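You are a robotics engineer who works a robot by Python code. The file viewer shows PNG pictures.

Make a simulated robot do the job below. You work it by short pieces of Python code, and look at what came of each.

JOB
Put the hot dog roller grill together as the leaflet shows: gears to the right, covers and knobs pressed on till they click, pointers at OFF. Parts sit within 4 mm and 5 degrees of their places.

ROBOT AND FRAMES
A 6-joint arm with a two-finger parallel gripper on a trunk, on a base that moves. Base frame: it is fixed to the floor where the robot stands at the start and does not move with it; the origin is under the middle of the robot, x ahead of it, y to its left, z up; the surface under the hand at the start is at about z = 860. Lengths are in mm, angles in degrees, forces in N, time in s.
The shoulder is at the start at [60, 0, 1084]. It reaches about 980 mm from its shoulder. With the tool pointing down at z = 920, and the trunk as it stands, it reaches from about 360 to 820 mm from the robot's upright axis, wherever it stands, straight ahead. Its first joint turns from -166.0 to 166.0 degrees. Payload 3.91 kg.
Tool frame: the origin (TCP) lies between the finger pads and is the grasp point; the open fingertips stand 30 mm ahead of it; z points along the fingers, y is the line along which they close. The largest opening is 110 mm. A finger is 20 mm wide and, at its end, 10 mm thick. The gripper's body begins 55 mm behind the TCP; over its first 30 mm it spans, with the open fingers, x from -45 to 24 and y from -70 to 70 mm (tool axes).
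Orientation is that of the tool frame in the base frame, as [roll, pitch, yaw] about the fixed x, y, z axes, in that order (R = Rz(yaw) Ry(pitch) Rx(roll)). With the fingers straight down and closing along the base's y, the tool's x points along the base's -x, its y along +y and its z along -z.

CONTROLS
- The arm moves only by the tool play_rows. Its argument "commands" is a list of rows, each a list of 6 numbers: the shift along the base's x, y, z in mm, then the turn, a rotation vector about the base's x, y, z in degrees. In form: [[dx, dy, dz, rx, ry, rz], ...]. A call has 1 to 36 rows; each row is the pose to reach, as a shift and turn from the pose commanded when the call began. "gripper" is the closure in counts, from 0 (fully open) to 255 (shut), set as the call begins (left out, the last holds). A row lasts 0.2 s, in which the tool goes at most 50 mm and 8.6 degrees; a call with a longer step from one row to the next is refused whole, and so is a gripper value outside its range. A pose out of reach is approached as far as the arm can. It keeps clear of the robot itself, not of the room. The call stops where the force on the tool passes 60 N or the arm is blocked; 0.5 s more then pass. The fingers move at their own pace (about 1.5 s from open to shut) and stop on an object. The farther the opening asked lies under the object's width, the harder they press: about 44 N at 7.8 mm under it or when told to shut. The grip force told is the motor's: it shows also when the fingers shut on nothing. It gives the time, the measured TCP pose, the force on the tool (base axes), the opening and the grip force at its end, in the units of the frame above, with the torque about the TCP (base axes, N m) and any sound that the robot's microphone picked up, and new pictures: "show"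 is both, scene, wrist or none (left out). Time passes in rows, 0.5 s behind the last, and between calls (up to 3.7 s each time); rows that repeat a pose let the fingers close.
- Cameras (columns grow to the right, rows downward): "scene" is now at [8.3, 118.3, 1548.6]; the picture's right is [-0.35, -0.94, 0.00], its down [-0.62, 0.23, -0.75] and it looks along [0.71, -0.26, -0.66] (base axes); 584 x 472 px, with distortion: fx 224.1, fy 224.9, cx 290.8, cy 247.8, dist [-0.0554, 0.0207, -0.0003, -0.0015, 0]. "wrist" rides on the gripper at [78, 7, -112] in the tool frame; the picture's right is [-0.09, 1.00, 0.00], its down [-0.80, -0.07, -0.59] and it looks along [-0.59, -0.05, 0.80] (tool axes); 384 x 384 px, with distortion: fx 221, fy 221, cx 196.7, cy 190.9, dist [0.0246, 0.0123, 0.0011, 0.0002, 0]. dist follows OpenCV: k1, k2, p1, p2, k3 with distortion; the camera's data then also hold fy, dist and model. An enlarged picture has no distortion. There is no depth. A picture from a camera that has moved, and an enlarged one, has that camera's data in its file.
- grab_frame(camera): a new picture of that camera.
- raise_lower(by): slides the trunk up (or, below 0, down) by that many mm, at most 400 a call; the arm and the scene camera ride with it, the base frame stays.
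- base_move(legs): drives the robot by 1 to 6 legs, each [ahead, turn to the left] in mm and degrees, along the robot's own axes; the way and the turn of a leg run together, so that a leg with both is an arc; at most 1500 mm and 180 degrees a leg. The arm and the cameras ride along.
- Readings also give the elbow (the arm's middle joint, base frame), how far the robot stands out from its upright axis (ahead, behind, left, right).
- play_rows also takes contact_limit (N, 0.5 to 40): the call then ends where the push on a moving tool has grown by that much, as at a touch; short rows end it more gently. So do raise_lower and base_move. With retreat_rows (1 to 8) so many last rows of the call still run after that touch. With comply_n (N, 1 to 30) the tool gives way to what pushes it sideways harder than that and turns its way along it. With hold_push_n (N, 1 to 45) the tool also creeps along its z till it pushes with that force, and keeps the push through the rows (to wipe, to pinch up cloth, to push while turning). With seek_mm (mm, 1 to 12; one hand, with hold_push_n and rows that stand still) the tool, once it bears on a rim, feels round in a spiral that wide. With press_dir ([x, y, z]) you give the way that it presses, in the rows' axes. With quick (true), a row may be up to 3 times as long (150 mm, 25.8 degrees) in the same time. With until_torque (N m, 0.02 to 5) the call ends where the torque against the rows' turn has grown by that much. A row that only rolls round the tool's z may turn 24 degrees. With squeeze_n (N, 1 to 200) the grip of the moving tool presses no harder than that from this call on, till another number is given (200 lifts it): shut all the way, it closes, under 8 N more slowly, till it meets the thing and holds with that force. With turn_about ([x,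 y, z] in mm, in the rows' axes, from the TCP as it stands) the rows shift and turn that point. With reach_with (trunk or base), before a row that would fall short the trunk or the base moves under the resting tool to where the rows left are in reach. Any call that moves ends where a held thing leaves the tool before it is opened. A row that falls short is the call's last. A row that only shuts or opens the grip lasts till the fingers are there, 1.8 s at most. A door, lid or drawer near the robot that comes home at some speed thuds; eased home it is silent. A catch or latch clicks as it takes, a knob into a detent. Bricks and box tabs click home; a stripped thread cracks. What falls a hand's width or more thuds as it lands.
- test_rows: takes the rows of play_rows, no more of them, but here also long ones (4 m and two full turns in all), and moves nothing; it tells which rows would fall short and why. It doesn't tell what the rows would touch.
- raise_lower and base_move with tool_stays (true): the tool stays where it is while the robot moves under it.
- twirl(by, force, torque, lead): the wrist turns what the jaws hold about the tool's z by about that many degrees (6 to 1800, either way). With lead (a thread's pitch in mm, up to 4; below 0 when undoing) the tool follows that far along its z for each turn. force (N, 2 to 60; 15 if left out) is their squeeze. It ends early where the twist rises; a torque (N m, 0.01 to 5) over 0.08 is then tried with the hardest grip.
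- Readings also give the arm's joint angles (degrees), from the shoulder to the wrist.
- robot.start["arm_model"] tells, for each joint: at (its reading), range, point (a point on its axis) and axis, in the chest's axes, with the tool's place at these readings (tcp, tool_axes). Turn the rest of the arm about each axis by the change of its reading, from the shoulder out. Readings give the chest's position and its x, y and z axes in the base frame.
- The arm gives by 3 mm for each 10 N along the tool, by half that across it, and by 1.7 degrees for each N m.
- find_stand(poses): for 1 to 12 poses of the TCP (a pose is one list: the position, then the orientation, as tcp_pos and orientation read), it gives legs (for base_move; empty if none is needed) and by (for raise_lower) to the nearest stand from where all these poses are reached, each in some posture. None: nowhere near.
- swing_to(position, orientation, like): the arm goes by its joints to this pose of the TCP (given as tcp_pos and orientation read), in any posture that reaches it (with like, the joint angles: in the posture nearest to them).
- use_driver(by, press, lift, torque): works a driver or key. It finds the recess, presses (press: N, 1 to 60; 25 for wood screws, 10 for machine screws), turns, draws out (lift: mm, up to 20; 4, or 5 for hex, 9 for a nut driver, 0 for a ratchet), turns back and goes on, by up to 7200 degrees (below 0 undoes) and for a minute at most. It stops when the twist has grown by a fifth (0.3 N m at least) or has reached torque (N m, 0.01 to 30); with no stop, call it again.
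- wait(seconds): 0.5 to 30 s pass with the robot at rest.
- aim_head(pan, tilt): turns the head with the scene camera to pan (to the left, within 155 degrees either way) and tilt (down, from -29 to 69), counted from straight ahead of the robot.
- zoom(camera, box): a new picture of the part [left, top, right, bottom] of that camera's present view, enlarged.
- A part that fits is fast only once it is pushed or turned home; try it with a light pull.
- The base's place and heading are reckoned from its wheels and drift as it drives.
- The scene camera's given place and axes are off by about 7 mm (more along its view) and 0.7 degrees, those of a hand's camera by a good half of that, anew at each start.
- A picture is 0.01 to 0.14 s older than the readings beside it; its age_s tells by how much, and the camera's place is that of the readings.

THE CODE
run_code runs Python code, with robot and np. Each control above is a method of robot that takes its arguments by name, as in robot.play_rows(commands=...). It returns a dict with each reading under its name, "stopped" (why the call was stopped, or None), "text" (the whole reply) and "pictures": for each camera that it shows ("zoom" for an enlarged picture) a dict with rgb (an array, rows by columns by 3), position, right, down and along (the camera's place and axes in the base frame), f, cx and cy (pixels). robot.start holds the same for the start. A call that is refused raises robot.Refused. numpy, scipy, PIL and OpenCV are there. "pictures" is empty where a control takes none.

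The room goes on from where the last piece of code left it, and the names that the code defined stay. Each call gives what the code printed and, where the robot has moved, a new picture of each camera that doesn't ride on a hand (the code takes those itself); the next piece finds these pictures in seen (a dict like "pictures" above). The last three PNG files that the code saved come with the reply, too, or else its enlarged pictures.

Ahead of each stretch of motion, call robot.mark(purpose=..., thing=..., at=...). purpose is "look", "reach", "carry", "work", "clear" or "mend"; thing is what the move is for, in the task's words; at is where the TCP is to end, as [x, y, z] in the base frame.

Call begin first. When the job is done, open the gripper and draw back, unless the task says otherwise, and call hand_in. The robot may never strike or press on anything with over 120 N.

Request:
begin()

```text
The code runs in /workdir/runs/start0.
clock: 0.0
tcp_pos: [320.7, -353.2, 1216.9]
orientation: [-180.0, 0.0, 179.9]
ft_force: [0.2, -0.7, 0.1]
torque: [0.0, -0.03, 0.0]
opening: 109.8
grasp_force: 0.0
joint angles: [53.5, 4.9, 0.0, 99.9, 0.0, 75.2, -53.5]
elbow: [104.3, -60.8, 1478.9]
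trunk travel left (down, up): [-509.0, 101.0]
robot x, y, heading: [0.8, 0.8, 0.1]
stands out: [375.0, 260.0, 263.0, 423.0]
chest position: [-0.1, 1.0, 1084.5]
chest axes: [[1.0, 0.0, 0.0], [0.0, 1.0, 0.0], [0.0, 0.0, 1.0]]
head pan, tilt: [-20.5, 41.1]
at 0 s; pictures: scene
```

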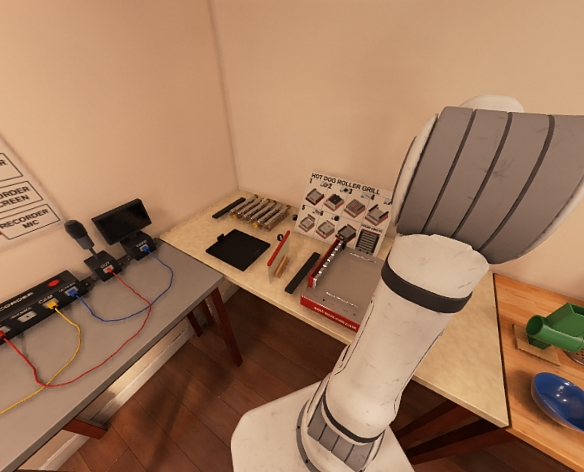

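```python
from PIL import Image
import json
def save(p,name):
    Image.fromarray(p['rgb']).save(name)
print({k:(v if k not in('pictures',) else None) for k,v in robot.start.items()})
z1=robot.zoom(camera='scene',box=[290,165,400,265]); save(z1['pictures']['zoom'],'a.png')
z2=robot.zoom(camera='scene',box=[195,180,325,300]); save(z2['pictures']['zoom'],'b.png')
w=robot.grab_frame(camera='wrist'); save(w['pictures']['wrist'],'c.png')
print({k:(v if k!='rgb' else v.shape) for k,v in z1['pictures']['zoom'].items()})
print({k:(v if k!='rgb' else v.shape) for k,v in w['pictures']['wrist'].items()})
```

```text
{'stopped': None, 'text': 'clock: 0.0\ntcp_pos: [320.7, -353.2, 1216.9]\norientation: [-180.0, 0.0, 179.9]\nft_force: [0.2, -0.7, 0.1]\ntorque: [0.0, -0.03, 0.0]\nopening: 109.8\ngrasp_force: 0.0\njoint angles: [53.5, 4.9, 0.0, 99.9, 0.0, 75.2, -53.5]\nelbow: [104.3, -60.8, 1478.9]\ntrunk travel left (down, up): [-509.0, 101.0]\nrobot x, y, heading: [0.8, 0.8, 0.1]\nstands out: [375.0, 260.0, 263.0, 423.0]\nchest position: [-0.1, 1.0, 1084.5]\nchest axes: [[1.0, 0.0, 0.0], [0.0, 1.0, 0.0], [0.0, 0.0, 1.0]]\nhead pan, tilt: [-20.5, 41.1]', 'clock': 0.0, 'tcp_pos': [320.7, -353.2, 1216.9], 'orientation': [-180.0, 0.0, 179.9], 'ft_force': [0.2, -0.7, 0.1], 'torque': [0.0, -0.03, 0.0], 'opening': 109.8, 'grasp_force': 0.0, 'joint angles': [53.5, 4.9, 0.0, 99.9, 0.0, 75.2, -53.5], 'elbow': [104.3, -60.8, 1478.9], 'trunk travel left (down, up)': [-509.0, 101.0], 'robot x, y, heading': [0.8, 0.8, 0.1], 'stands out': [375.0, 260.0, 263.0, 423.0], 'chest position': [-0.1, 1.0, 1084.5], 'chest axes': [[1.0, 0.0, 0.0], [0.0, 1.0, 0.0], [0.0, 0.0, 1.0]], 'head pan, tilt': [-20.5, 41.1], 'pictures': None, 'arm_model': {'at': [53.53, 4.88, 0.0, 99.94, -0.01, 75.18, -53.52], 'range':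 [[-164.0, 164.0], [-84.0, 118.0], [0.0, 0.0], [2.0, 147.0], [-164.0, 164.0], [-115.0, 115.0], [-172.0, 172.0]], 'point': [[60.0, 0.0, -159.8], [60.0, 0.0, 0.2], [66.0, -8.2, 119.7], [102.6, -57.7, 395.5], [176.4, -157.5, 401.7], [320.9, -353.1, 337.4], [320.9, -353.1, 267.4]], 'axis': [[0.0, 0.0, -1.0], [0.8042, 0.5944, 0.0], [0.0, 0.0, 0.0], [0.8042, 0.5944, 0.0], [0.5746, -0.7774, -0.2558], [0.8042, 0.5944, -0.0001], [0.0, -0.0001, -1.0]], 'slides': [False, False, False, False, False, False, False], 'tcp': [320.9, -353.1, 132.4], 'tool_axes': [[-1.0, 0.0001, 0.0], [0.0001, 1.0, -0.0001], [0.0, -0.0001, -1.0]]}}
{'position': array([   8.3,  118.3, 1548.6]), 'right': array([-0.3505, -0.9365,  0.    ]), 'down': array([-0.6151,  0.2302, -0.7541]), 'along': array([ 0.7063, -0.2643, -0.6568]), 'f': 1048.5, 'cx': 32.9, 'cy': 393.4, 'age_s': 0.025, 'rgb': (475, 584, 3)}
{'position': array([ 241.8, -345.7, 1327.7]), 'right': array([ 8.780e-02,  9.961e-01, -5.000e-04]), 'down': array([ 0.8014, -0.0703,  0.5939]), 'along': array([ 0.5916, -0.0525, -0.8046]), 'f': 221.0, 'cx': 196.7, 'cy': 190.9, 'fy': 221.0, 'dist': array([0.0246, 0.0123, 0.0011, 0.0002, 0.    ]), 'model': 'radial', 'age_s': 0.031, 'rgb': (384, 384, 3)}
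at 0 s; pictures: a.png, b.png, c.png
```

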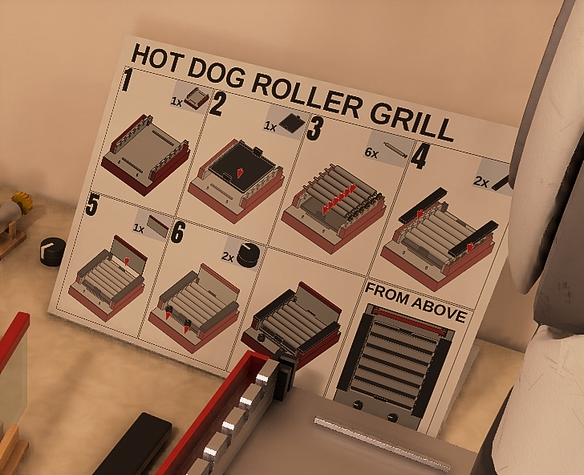

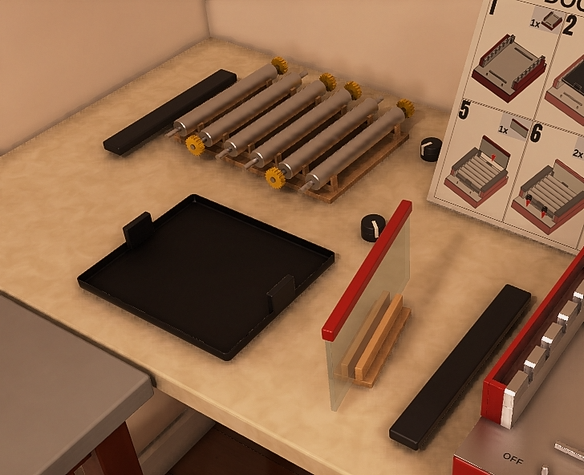

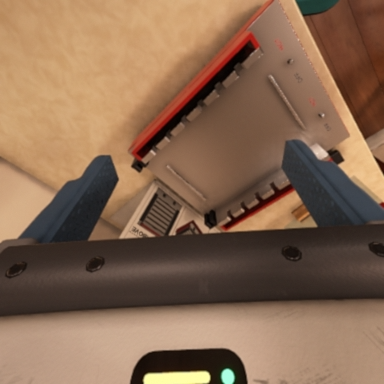

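```python
def Z(box,name,cam='scene'):
    z=robot.zoom(camera=cam,box=box)['pictures']['zoom']; save(z,name); return z
Z([300,175,355,220],'a.png');Z([345,185,400,232],'b.png');Z([295,205,350,250],'c.png')
```

```text
at 0 s; pictures: a.png, b.png, c.png
```

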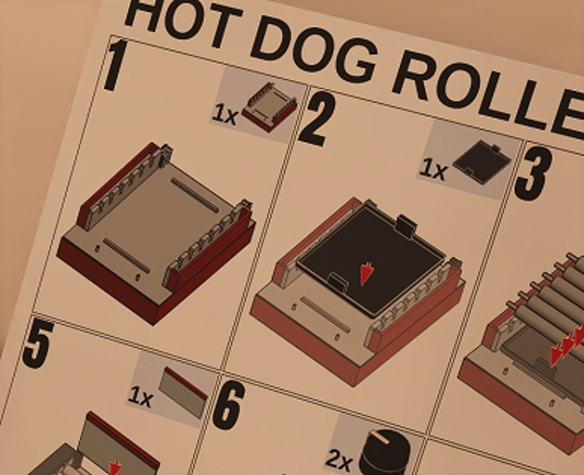

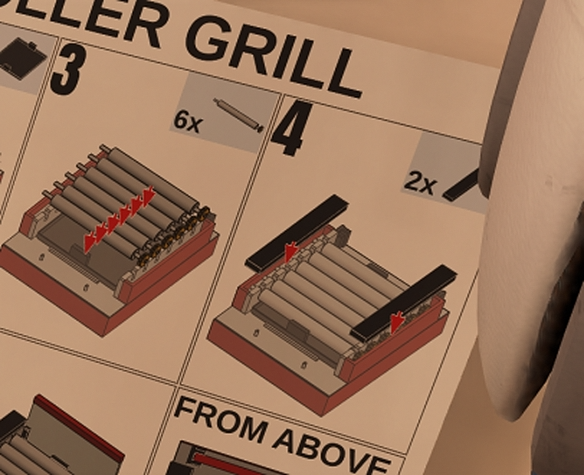

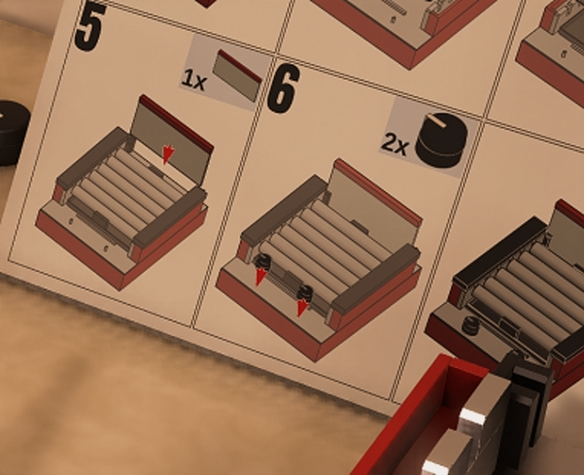

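```python
Z([335,215,390,262],'a.png');Z([290,230,400,340],'b.png');Z([120,0,370,250],'c.png','wrist')
```

```text
at 0 s; pictures: a.png, b.png, c.png
```

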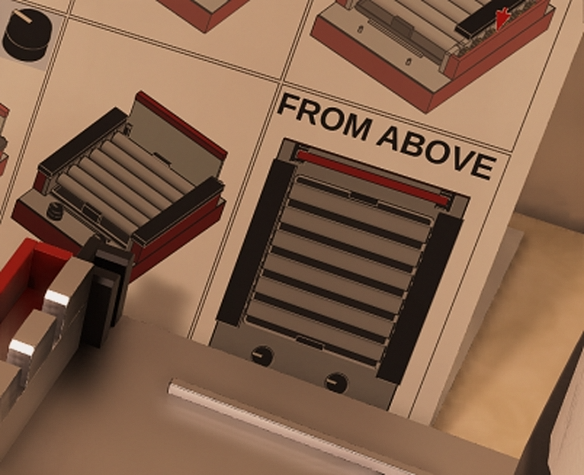

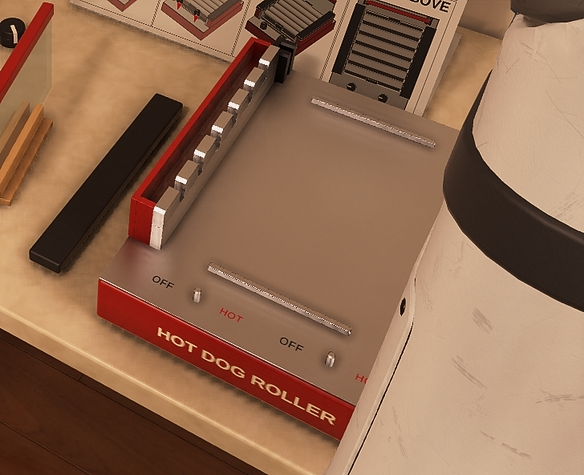

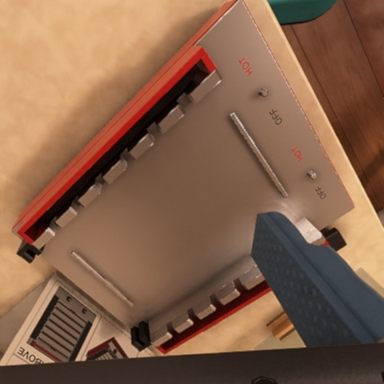

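```python
import cv2
from scipy.spatial.transform import Rotation as Rot
np.set_printoptions(precision=2,suppress=True,linewidth=150)
def camR(p): return np.array([p['right'],p['down'],p['along']],float).T
def K(p): return np.array([[p['f'],0,p['cx']],[0,p.get('fy',p['f']),p['cy']],[0,0,1.]])
def D(p): return np.array(p.get('dist',np.zeros(5)),float)
def ray(p,uv):
    n=cv2.undistortPoints(np.array(uv,float).reshape(1,1,2),K(p),D(p)).ravel()
    d=camR(p)@np.array([n[0],n[1],1]); return np.array(p['position'],float),d/np.linalg.norm(d)
def onz(p,uv,z):
    o,d=ray(p,uv); return o+d*(z-o[2])/d[2]
def proj(p,X):
    X=np.array(X,float).reshape(-1,3); c=(X-p['position'])@camR(p)
    x=c[:,0]/c[:,2];y=c[:,1]/c[:,2];k1,k2,p1,p2,k3=D(p);r2=x*x+y*y
    s=1+k1*r2+k2*r2**2+k3*r2**3
    xd=x*s+2*p1*x*y+p2*(r2+2*x*x); yd=y*s+p1*(r2+2*y*y)+2*p2*x*y
    return np.stack([p['f']*xd+p['cx'],p.get('fy',p['f'])*yd+p['cy']],1)
def tri(obs):
    A=np.zeros((3,3));b=np.zeros(3);rs=[]
    for p,uv in obs:
        o,d=ray(p,uv);M=np.eye(3)-np.outer(d,d);A+=M;b+=M@o;rs.append((o,M))
    X=np.linalg.solve(A,b);return X,[round(float(np.linalg.norm(M@(X-o))),1) for o,M in rs]
def ortho(ps,z,x0,x1,y0,y1,s=1):
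    # up = +x, left = +y
    xs=np.arange(x1,x0,-1/s);ys=np.arange(y1,y0,-1/s)
    X,Y=np.meshgrid(xs,ys,indexing='ij');P=np.stack([X,Y,np.full_like(X,z)],-1).reshape(-1,3)
    out=np.zeros(X.shape+(3,),np.uint8)
    for p in ps:
        uv=proj(p,P).reshape(X.shape+(2,)).astype(np.float32);h,w=p['rgb'].shape[:2]
        m=(uv[...,0]>=0)&(uv[...,0]<w-1)&(uv[...,1]>=0)&(uv[...,1]<h-1)
        out[m]=cv2.remap(p['rgb'],uv[...,0],uv[...,1],cv2.INTER_CUBIC)[m]
    return out
S0=robot.grab_frame(camera='scene')['pictures']['scene']
W0=w['pictures']['wrist']
tiles0=[]
for u in range(150,520,75):
    for v in range(170,420,60):
        tiles0.append(robot.zoom(camera='scene',box=[u,v,u+97,min(472,v+78)])['pictures']['zoom'])
o=ortho([S0]+tiles0,860,100,1100,-600,600,1)
for x in range(100,1100,100):
    cv2.line(o,(0,1100-x),(1200,1100-x),(0,255,255),1);cv2.putText(o,str(x),(2,1100-x-2),0,.5,(0,255,255))
for y in range(-500,600,100):
    cv2.line(o,(600-y,0),(600-y,1000),(0,255,255),1);cv2.putText(o,str(y),(600-y+2,14),0,.5,(0,255,255))
Image.fromarray(o).save('a.png')
```

```text
at 0 s; pictures: a.png
```

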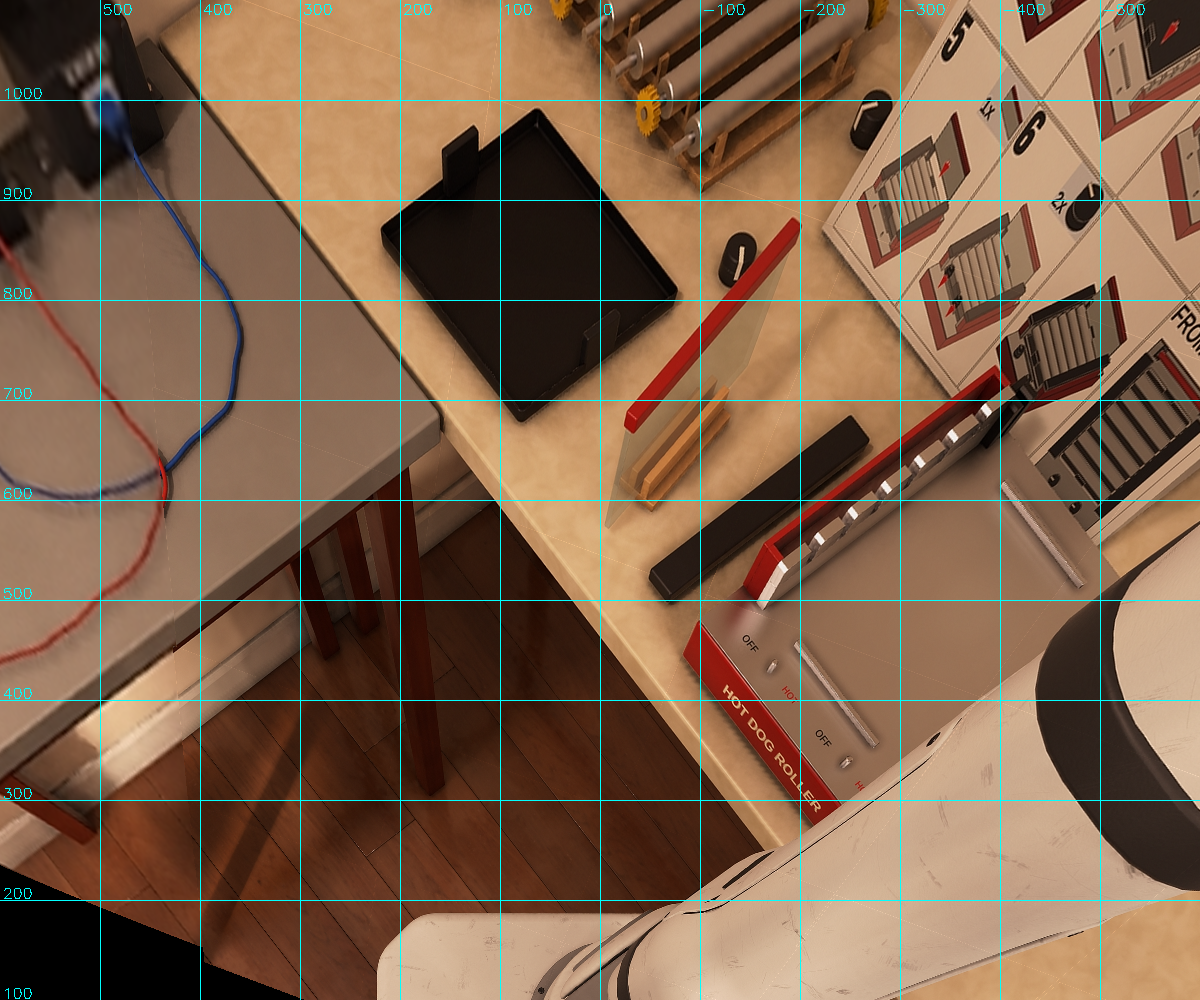

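```python
TH=np.radians(-53.0)
Vv=np.array([np.cos(TH),np.sin(TH),0]);Uu=np.array([np.sin(TH),-np.cos(TH),0]);Zz=np.array([0,0,1.])
RT=np.array([Uu,Vv,Zz]).T
def T2B(p): return np.array(p,float)@RT.T
def B2T(p): return np.array(p,float)@RT
def orthoT(ps,z,u0,u1,v0,v1,s=1,grid=None,gamma=1):
    us=u0+np.arange(int((u1-u0)*s))/s;vs=v1-np.arange(int((v1-v0)*s))/s
    V,U=np.meshgrid(vs,us,indexing='ij');P=T2B(np.stack([U,V,np.full_like(U,z)],-1).reshape(-1,3))
    out=np.zeros(U.shape+(3,),np.uint8)
    for p in ps:
        uv=proj(p,P).reshape(U.shape+(2,)).astype(np.float32);h,w=p['rgb'].shape[:2]
        fr=(((P-p['position'])@np.array(p['along']))>0).reshape(U.shape)
        m=(uv[...,0]>=0)&(uv[...,0]<w-1)&(uv[...,1]>=0)&(uv[...,1]<h-1)&fr
        out[m]=cv2.remap(p['rgb'],uv[...,0],uv[...,1],cv2.INTER_CUBIC)[m]
    if gamma!=1: out=(255*(out/255.)**gamma).astype(np.uint8)
    if grid:
        ov=out.copy()
        for u in np.arange(np.ceil(u0/grid)*grid,u1,grid):
            c=int(round((u-u0)*s));cv2.line(ov,(c,0),(c,out.shape[0]),(0,255,255),1)
        for v in np.arange(np.ceil(v0/grid)*grid,v1,grid):
            r=int(round((v1-v)*s));cv2.line(ov,(0,r),(out.shape[1],r),(0,255,255),1)
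        out=cv2.addWeighted(out,.7,ov,.3,0)
        for u in np.arange(np.ceil(u0/grid)*grid,u1,grid):
            c=int(round((u-u0)*s));cv2.putText(out,'%d'%u,(c+2,12),0,.4,(0,255,255))
        for v in np.arange(np.ceil(v0/grid)*grid,v1,grid):
            r=int(round((v1-v)*s));cv2.putText(out,'%d'%v,(2,r-2),0,.4,(0,255,255))
    return out
def sv(a,n): Image.fromarray(a).save(n)
sv(orthoT([S0]+tiles0,860,-1150,300,-100,1000,.9,100),'a.png')
sv(orthoT([S0],0,-1150,400,-400,1000,.6,100,.6),'b.png')
```

```text
at 0 s; pictures: a.png, b.png
```

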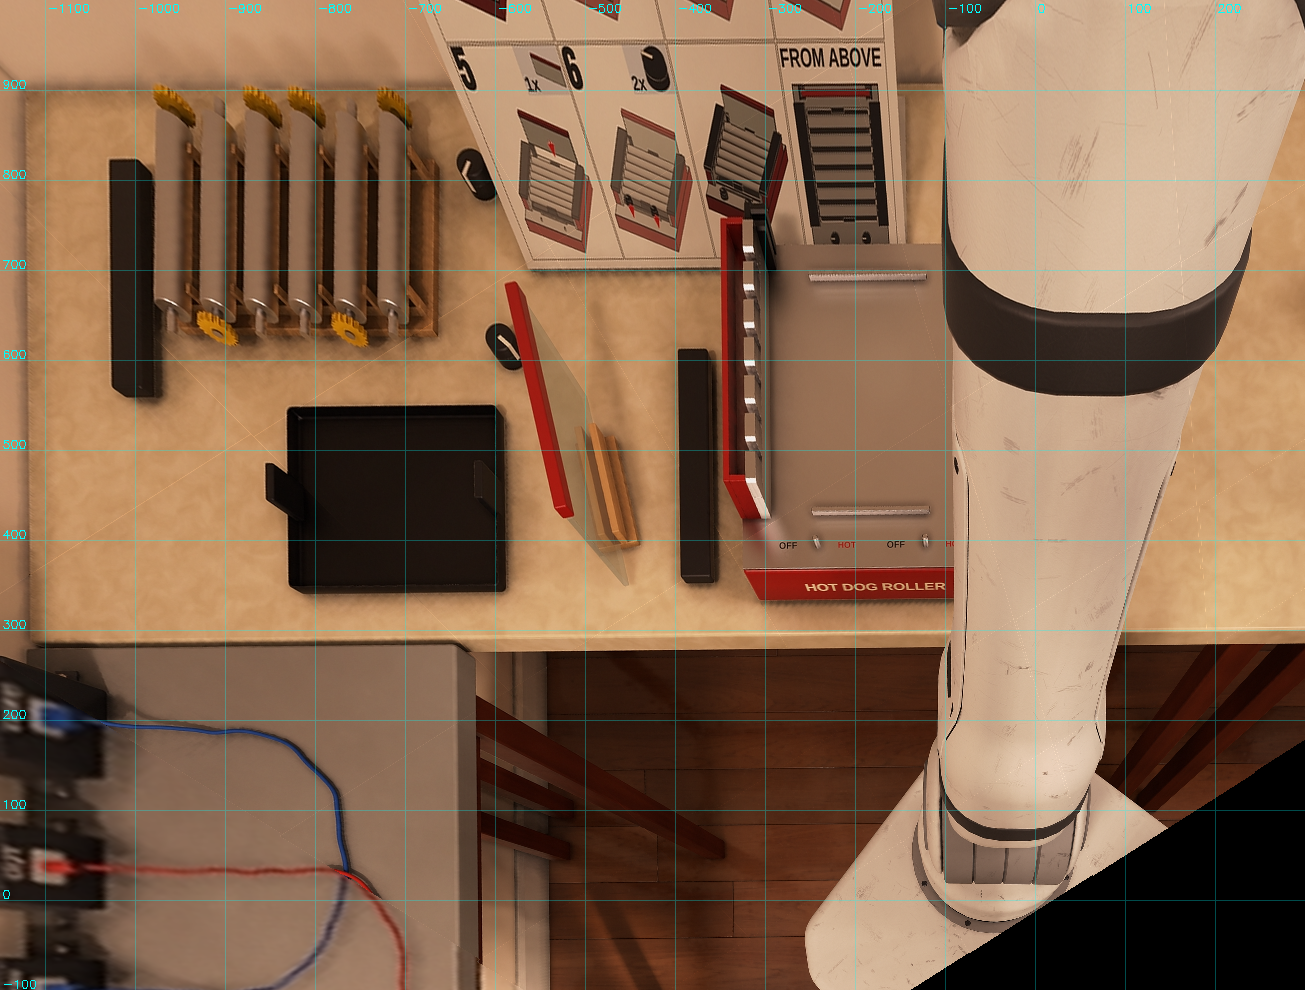

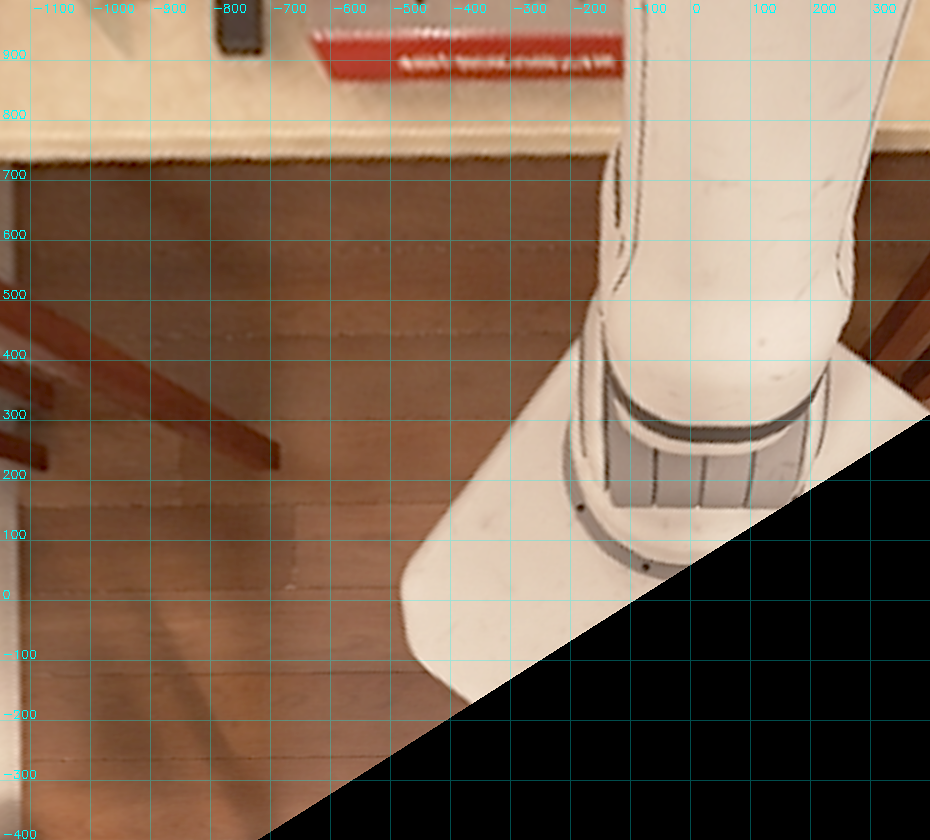

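```python
Z([220,330,430,472],'a.png');Z([60,260,300,454],'b.png')
def Rtool(psiT,tilt=0,roll=0):
    # psiT: look direction (-tool x) in table frame, degrees left of +v ; tilt>0: fingers point outward along look
    psi=np.degrees(TH)+psiT
    R=Rot.from_euler('z',psi,degrees=True)*Rot.from_euler('y',-tilt,degrees=True)*Rot.from_euler('x',roll,degrees=True)*Rot.from_matrix(np.diag([-1,1,-1.]))
    return R
def pose(pT,psiT,tilt=0): return list(map(float,T2B(pT)))+list(map(float,Rtool(psiT,tilt).as_euler('xyz',degrees=True)))
ps=[pose([-990,680,895],0),pose([-925,730,925],0),pose([-925,730,1050],0),pose([-600,435,910],90),pose([-470,460,980],0),pose([-370,475,895],0),pose([-170,450,960],90),pose([-170,640,960],-90),pose([-50,550,980],0),pose([-230,370,940],0)]
r=robot.find_stand(poses=ps);print(r['text'])
```

```text
legs: None
by: None
at 0 s; pictures: scene, a.png, b.png
```

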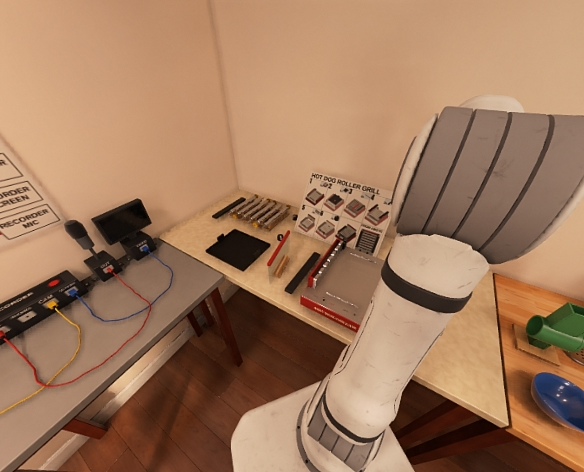

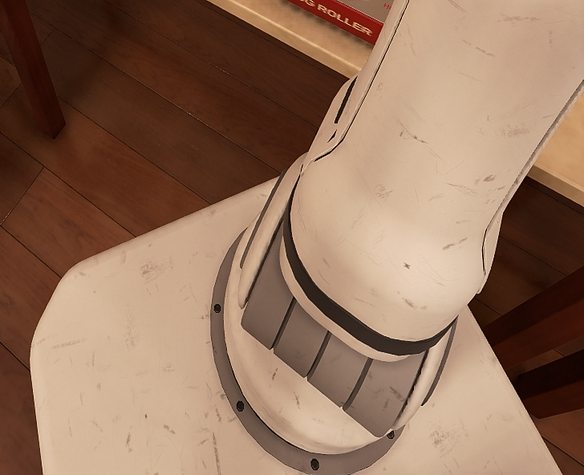

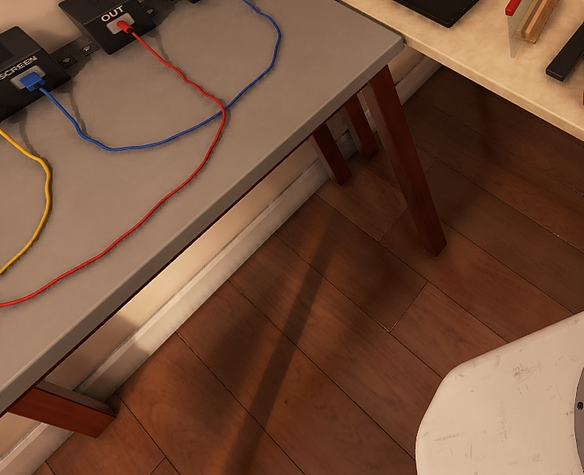

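```python
import time
def hires(cam,box=None,k=3):
    W,H=(584,472) if cam=='scene' else (384,384)
    if box is None: box=[0,0,W,H]
    tw,th=W/k,H/k
    nx=max(1,int(np.ceil((box[2]-box[0]-tw)/(tw*.88)))+1);ny=max(1,int(np.ceil((box[3]-box[1]-th)/(th*.88)))+1)
    xs=np.linspace(box[0],max(box[0],box[2]-tw),nx);ys=np.linspace(box[1],max(box[1],box[3]-th),ny)
    ts=[]
    for x in xs:
        for y in ys:
            x=min(x,W-tw);y=min(y,H-th)
            ts.append(robot.zoom(camera=cam,box=[int(x),int(y),int(x)+int(tw),int(y)+int(th)])['pictures']['zoom'])
    f=(224.1 if cam=='scene' else 221.)*k
    x0=min(-t['cx']/t['f'] for t in ts);x1=max((t['rgb'].shape[1]-1-t['cx'])/t['f'] for t in ts)
    y0=min(-t['cy']/t['f'] for t in ts);y1=max((t['rgb'].shape[0]-1-t['cy'])/t['f'] for t in ts)
    w_,h_=int((x1-x0)*f),int((y1-y0)*f);cx,cy=-x0*f,-y0*f
    acc=np.zeros((h_,w_,3),np.float32);ws=np.zeros((h_,w_),np.float32)
    for t in ts:
        s=f/t['f'];M=np.array([[s,0,cx-s*t['cx']],[0,s,cy-s*t['cy']]])
        hh,ww=t['rgb'].shape[:2]
        wt=np.minimum.outer(np.minimum(np.arange(hh),np.arange(hh)[::-1]),np.minimum(np.arange(ww),np.arange(ww)[::-1])).astype(np.float32)
        wt=cv2.warpAffine(np.minimum(wt,25),M,(w_,h_))
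        acc+=cv2.warpAffine(t['rgb'],M,(w_,h_),flags=cv2.INTER_CUBIC,borderMode=cv2.BORDER_REPLICATE)*wt[...,None];ws+=wt
    rgb=(acc/np.maximum(ws,1e-6)[...,None]).clip(0,255).astype(np.uint8)
    t=ts[0]
    return dict(rgb=rgb,f=f,cx=cx,cy=cy,position=np.array(t['position']),right=t['right'],down=t['down'],along=t['along'],cam=cam)
t=time.time()
HS0=hires('scene',[150,160,410,350],6);print(time.time()-t,HS0['rgb'].shape)
HW0=hires('wrist',[100,0,384,245],5);print(time.time()-t,HW0['rgb'].shape)
save(HS0,'a.png');save(HW0,'b.png')
```

```text
7.125881910324097 (1165, 1591, 3)
17.656331539154053 (1205, 1398, 3)
at 0 s; pictures: a.png, b.png
```

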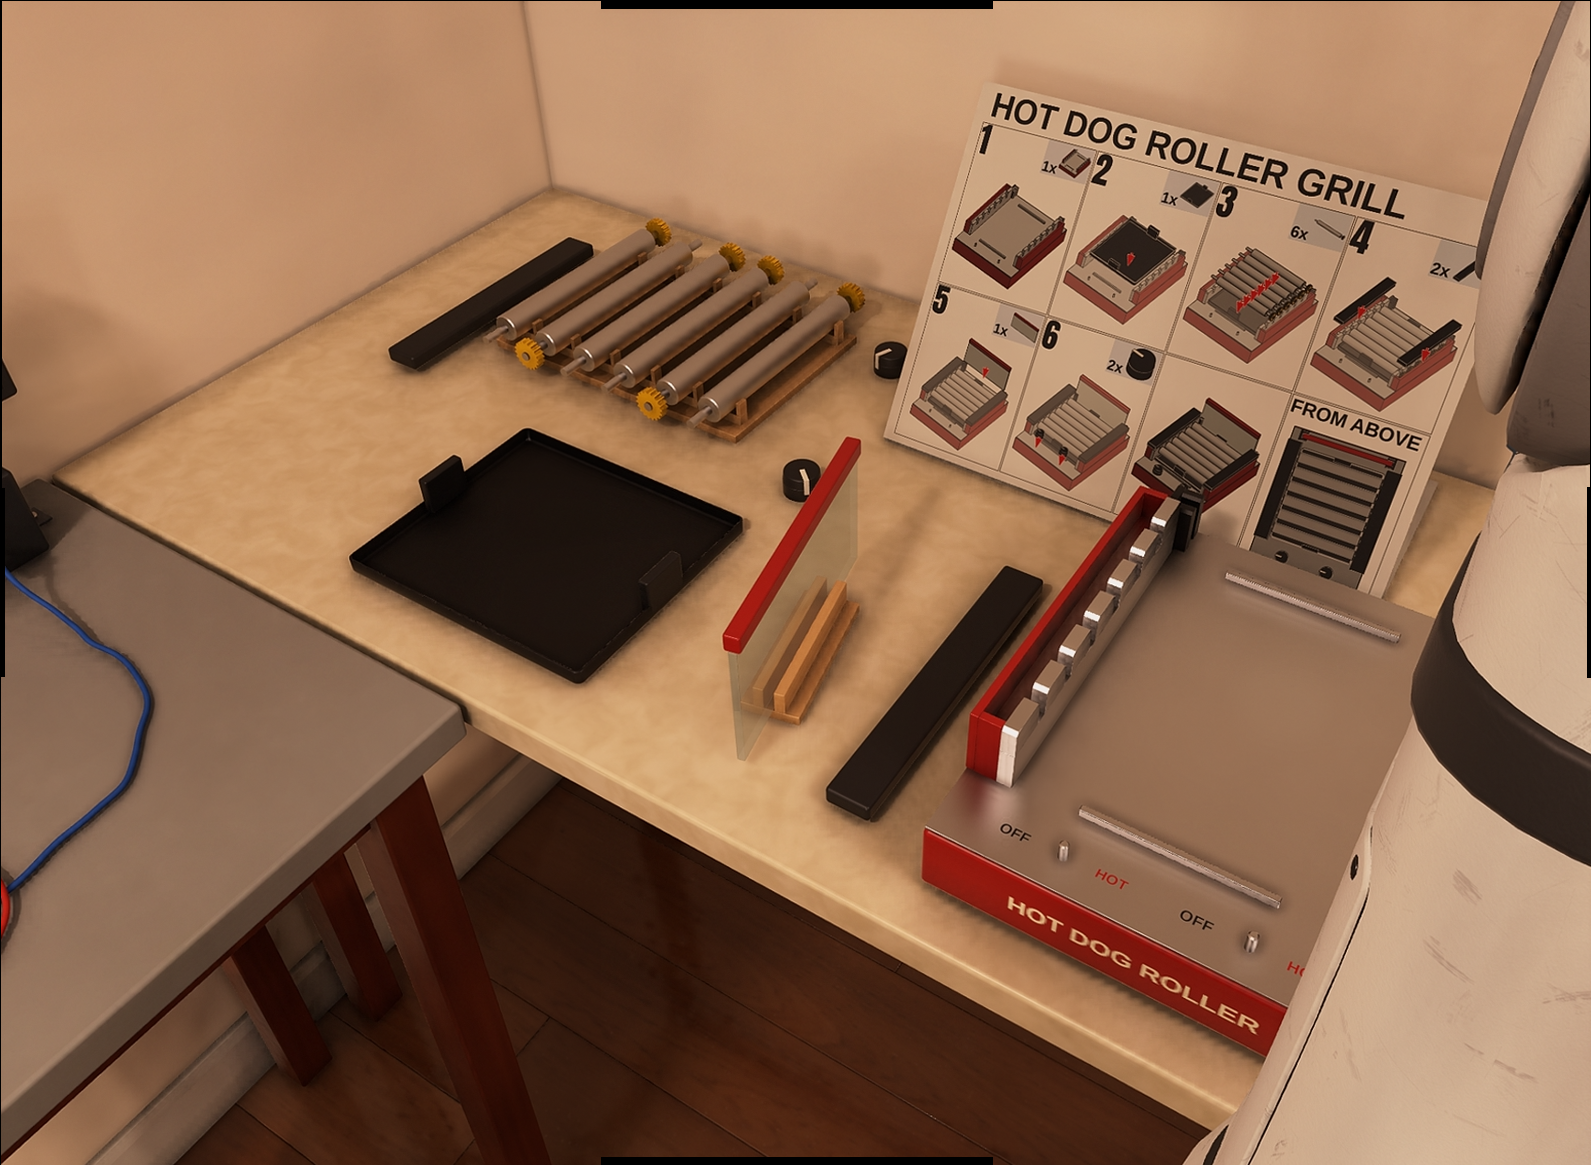

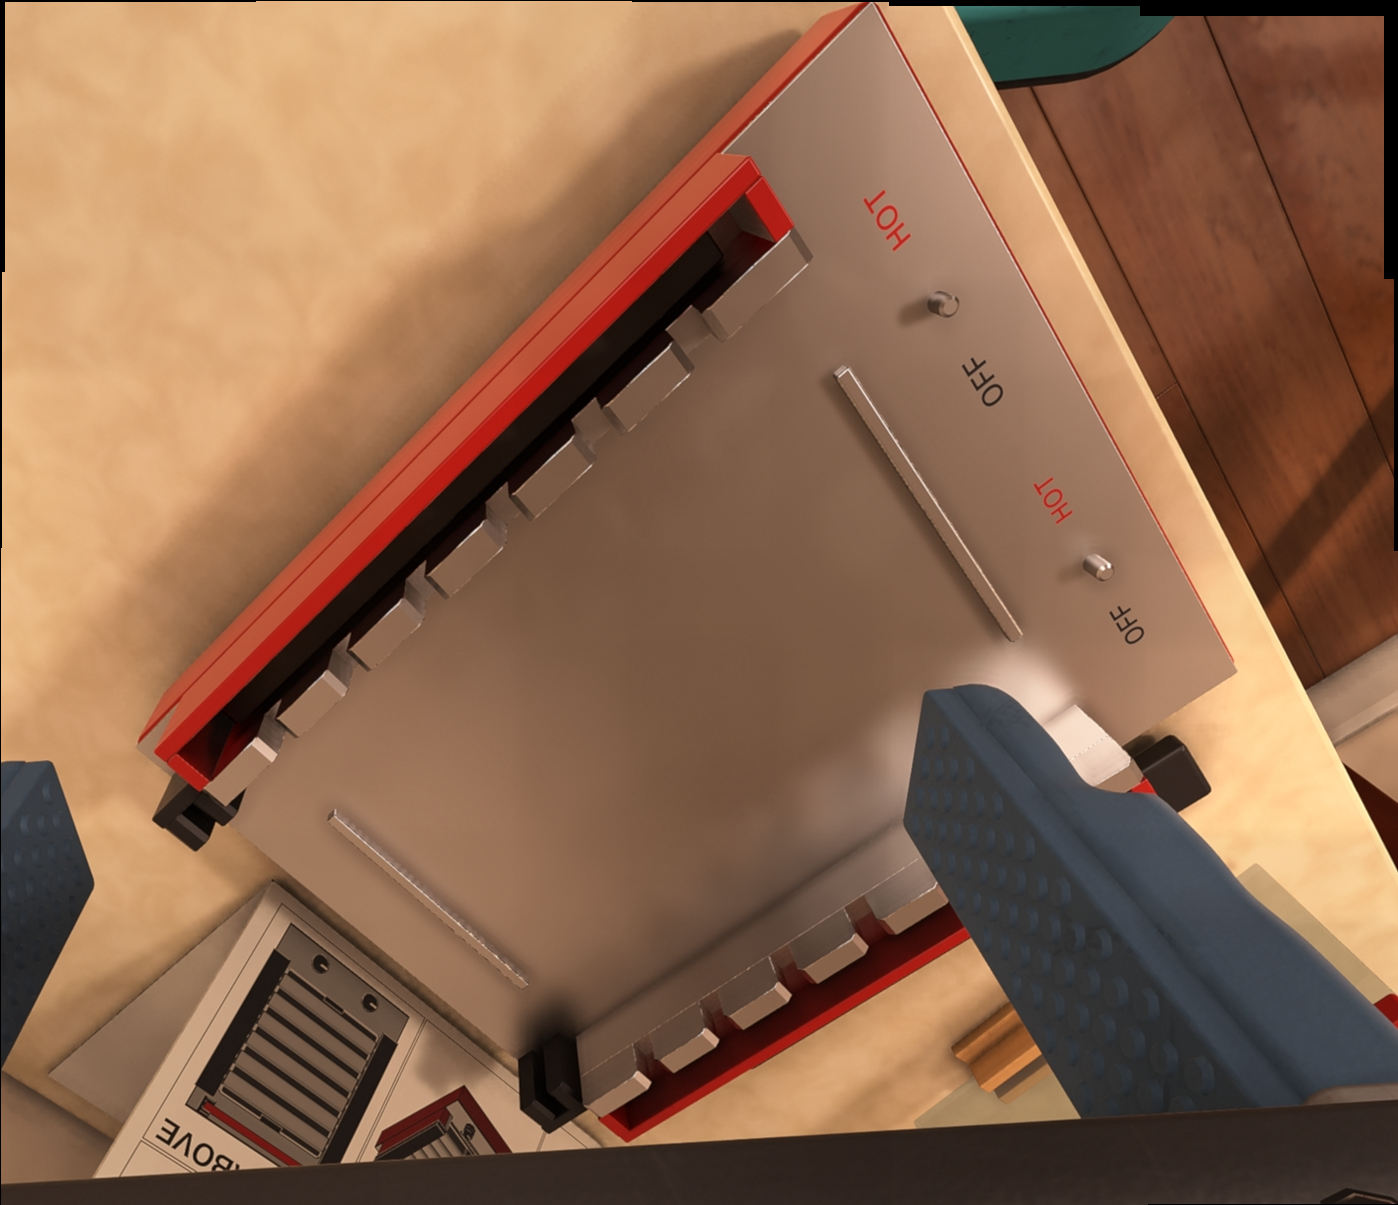

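```python
for n,a,b in [('shaftL',(1063,845),(1104,573)),('shaftR',(1253,937),(950,303)),('FL corner',(924,829),(1236,670)),('railF L',(1083,809),(1017,638)),('railF R',(1279,901),(843,370)),('railB L',(1228,574),(526,986)),('railB R',(1400,635),(331,815)),('guard corner',(742,759),(1256,865)),('guard stand',(799,724),(952,1052)),('cover1',(868,811),(1182,738))]:
    X,e=tri([(HS0,a),(HW0,b)]);print(n,B2T(X),e)
for z in (0,200,400,580): print(z,B2T(onz(HW0,(1100,70),z)),onz(HW0,(1100,70),z))
Z([260,0,384,124],'a.png','wrist');Z([380,340,540,472],'b.png')
```

```text
shaftL [-225.15  344.62  939.86] [0.7, 0.7]
shaftR [-115.68  345.13  939.48] [2.3, 2.3]
FL corner [-299.47  320.58  929.38] [0.2, 0.2]
railF L [-228.67  377.13  934.96] [0.3, 0.3]
railF R [-112.1   378.45  932.56] [2.4, 2.4]
railB L [-235.04  620.23  927.07] [2.3, 2.3]
railB R [-116.39  625.18  923.3 ] [1.0, 1.0]
guard corner [-442.59  337.33  881.41] [0.6, 0.6]
guard stand [-519.41  496.22  774.25] [40.2, 40.2]
cover1 [-348.21  339.56  889.33] [0.8, 0.8]
0 [-343.96  -39.3     0.  ] [251.05 238.38   0.  ]
200 [-289.89   30.13  200.  ] [249.65 150.4  200.  ]
400 [-235.83   99.56  400.  ] [248.26  62.41 400.  ]
580 [-187.17  162.05  580.  ] [247.01 -16.77 580.  ]
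at 0 s; pictures: a.png, b.png
```

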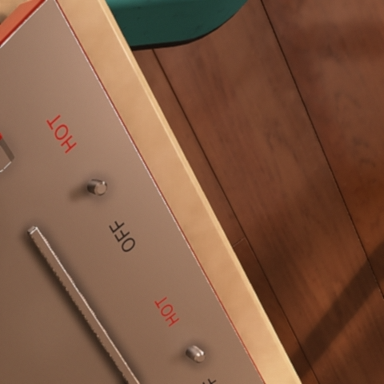

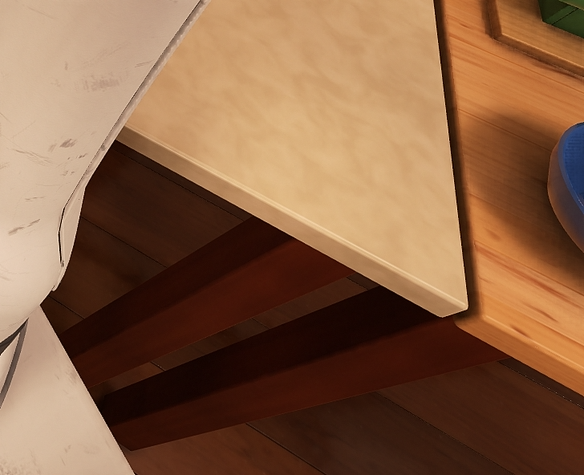

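```python
for z in (860,870): print([B2T(onz(HW0,p,z)) for p in [(958,8),(1180,440),(1397,868)]])
robot.mark(purpose='look',thing='grill parts on the table',at=[320.7,-353.2,1216.9])
r=robot.aim_head(pan=-90,tilt=48);print(r['text'])
S1=r['pictures']['scene']
o=ortho([S1,S0],924,-400,400,-400,400,1)
for x in range(-400,400,100):
    cv2.line(o,(0,400-x),(800,400-x),(0,255,255),1);cv2.putText(o,str(x),(2,400-x-2),0,.5,(0,255,255))
    cv2.line(o,(400-x,0),(400-x,800),(0,255,255),1);cv2.putText(o,str(x),(400-x+2,14),0,.5,(0,255,255))
sv(o,'a.png')
```

```text
[array([-65.46, 286.73, 860.  ]), array([-243.12,  284.28,  860.  ]), array([-514.47,  281.62,  860.  ])]
[array([-63.74, 289.62, 870.  ]), array([-237.6 ,  287.22,  870.  ]), array([-503.15,  284.61,  870.  ])]
clock: 1.8
tcp_pos: [320.7, -353.2, 1216.9]
orientation: [-180.0, 0.0, 179.9]
ft_force: [-0.6, -0.3, 1.0]
torque: [-0.01, -0.01, -0.02]
opening: 109.8
grasp_force: 0.0
joint angles: [53.5, 4.9, 0.0, 99.9, 0.0, 75.2, -53.5]
elbow: [104.3, -60.8, 1478.9]
trunk travel left (down, up): [-509.0, 101.0]
robot x, y, heading: [0.8, 0.8, 0.1]
stands out: [375.0, 260.0, 263.0, 423.0]
chest position: [-0.1, 1.0, 1084.5]
chest axes: [[1.0, 0.0, 0.0], [0.0, 1.0, 0.0], [0.0, 0.0, 1.0]]
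head pan, tilt: [-90.1, 47.9]
at 2 s; pictures: scene, a.png
```

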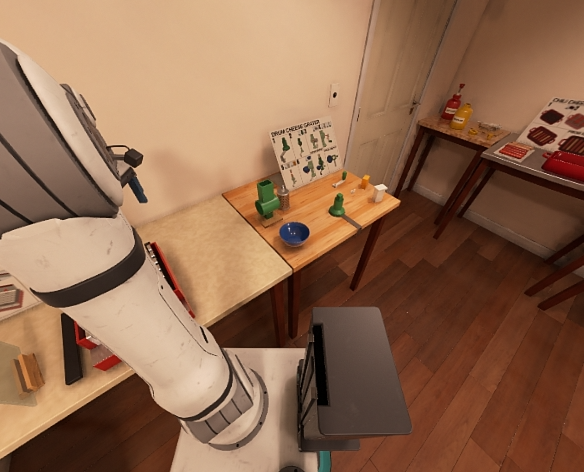

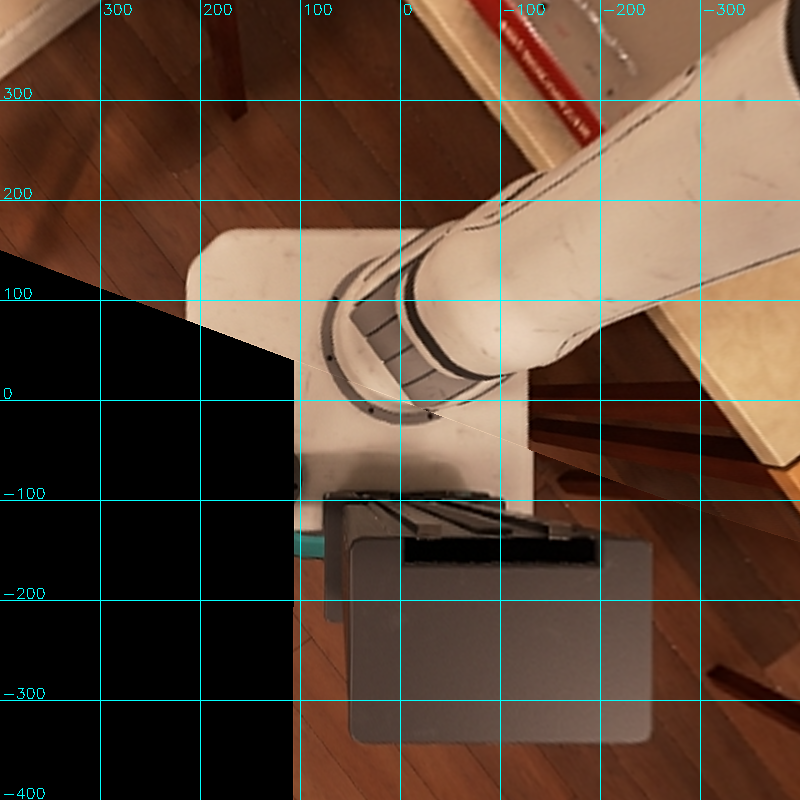

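```python
robot.mark(purpose='reach',thing='drip tray',at=[float(x) for x in T2B([-706,480,1217])])
r=robot.base_move(legs=[[415,37.4]]);print(r['text'])
S2=r['pictures']['scene']
W2=robot.grab_frame(camera='wrist')['pictures']['wrist'];save(W2,'a.png')
```

```text
clock: 4.9
tcp_pos: [856.4, 29.0, 1217.6]
orientation: [180.0, 0.1, -142.8]
ft_force: [0.0, 0.3, -0.3]
torque: [-0.01, -0.01, -0.02]
opening: 109.8
grasp_force: 0.0
joint angles: [53.5, 4.8, 0.0, 99.9, 0.0, 75.2, -53.5]
elbow: [502.5, 131.0, 1478.8]
trunk travel left (down, up): [-509.0, 101.0]
robot x, y, heading: [388.6, 111.8, 37.2]
stands out: [375.0, 260.0, 263.0, 423.0]
chest position: [388.1, 116.4, 1084.1]
chest axes: [[0.7963, 0.6049, 0.0], [-0.6049, 0.7963, -0.0001], [-0.0001, 0.0001, 1.0]]
head pan, tilt: [-90.1, 47.9]
at 5 s; pictures: scene, a.png
```

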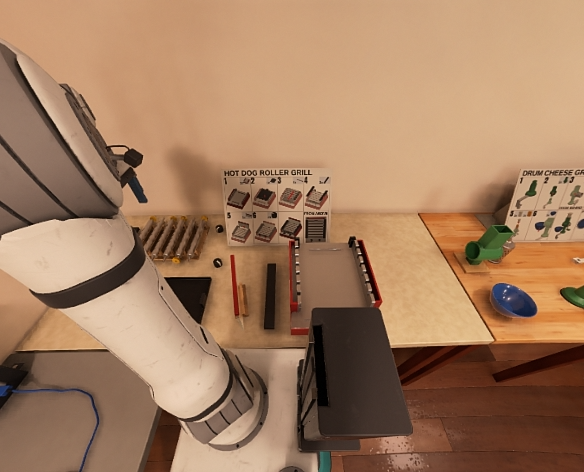

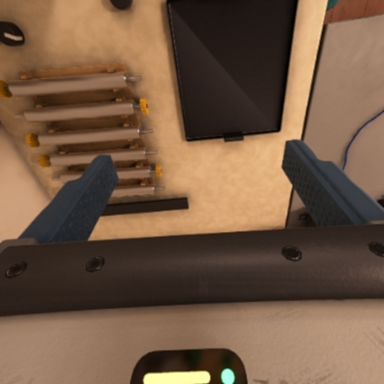

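```python
LAST=r
def tagpic(p):
    p['tcp']=np.array(LAST['tcp_pos']);p['ori']=np.array(LAST['orientation']);p['q']=np.array(LAST['joint angles']);p['open']=LAST['opening'];return p
HS2=tagpic(hires('scene',[100,135,400,355],6));HW2=tagpic(hires('wrist',[0,0,384,245],4))
save(HS2,'a.png');save(HW2,'b.png');print(HS2['rgb'].shape,HW2['rgb'].shape)
print(B2T(HS2['position']),B2T(HW2['position']),HW2['position'],W2['position'])
```

```text
(1364, 1845, 3) (968, 1506, 3)
[-302.63   75.29 1538.1 ] [-622.86  484.64 1328.6 ] [ 789.1  -12.2 1328.6] [ 789.1  -12.2 1328.6]
at 5 s; pictures: a.png, b.png
```

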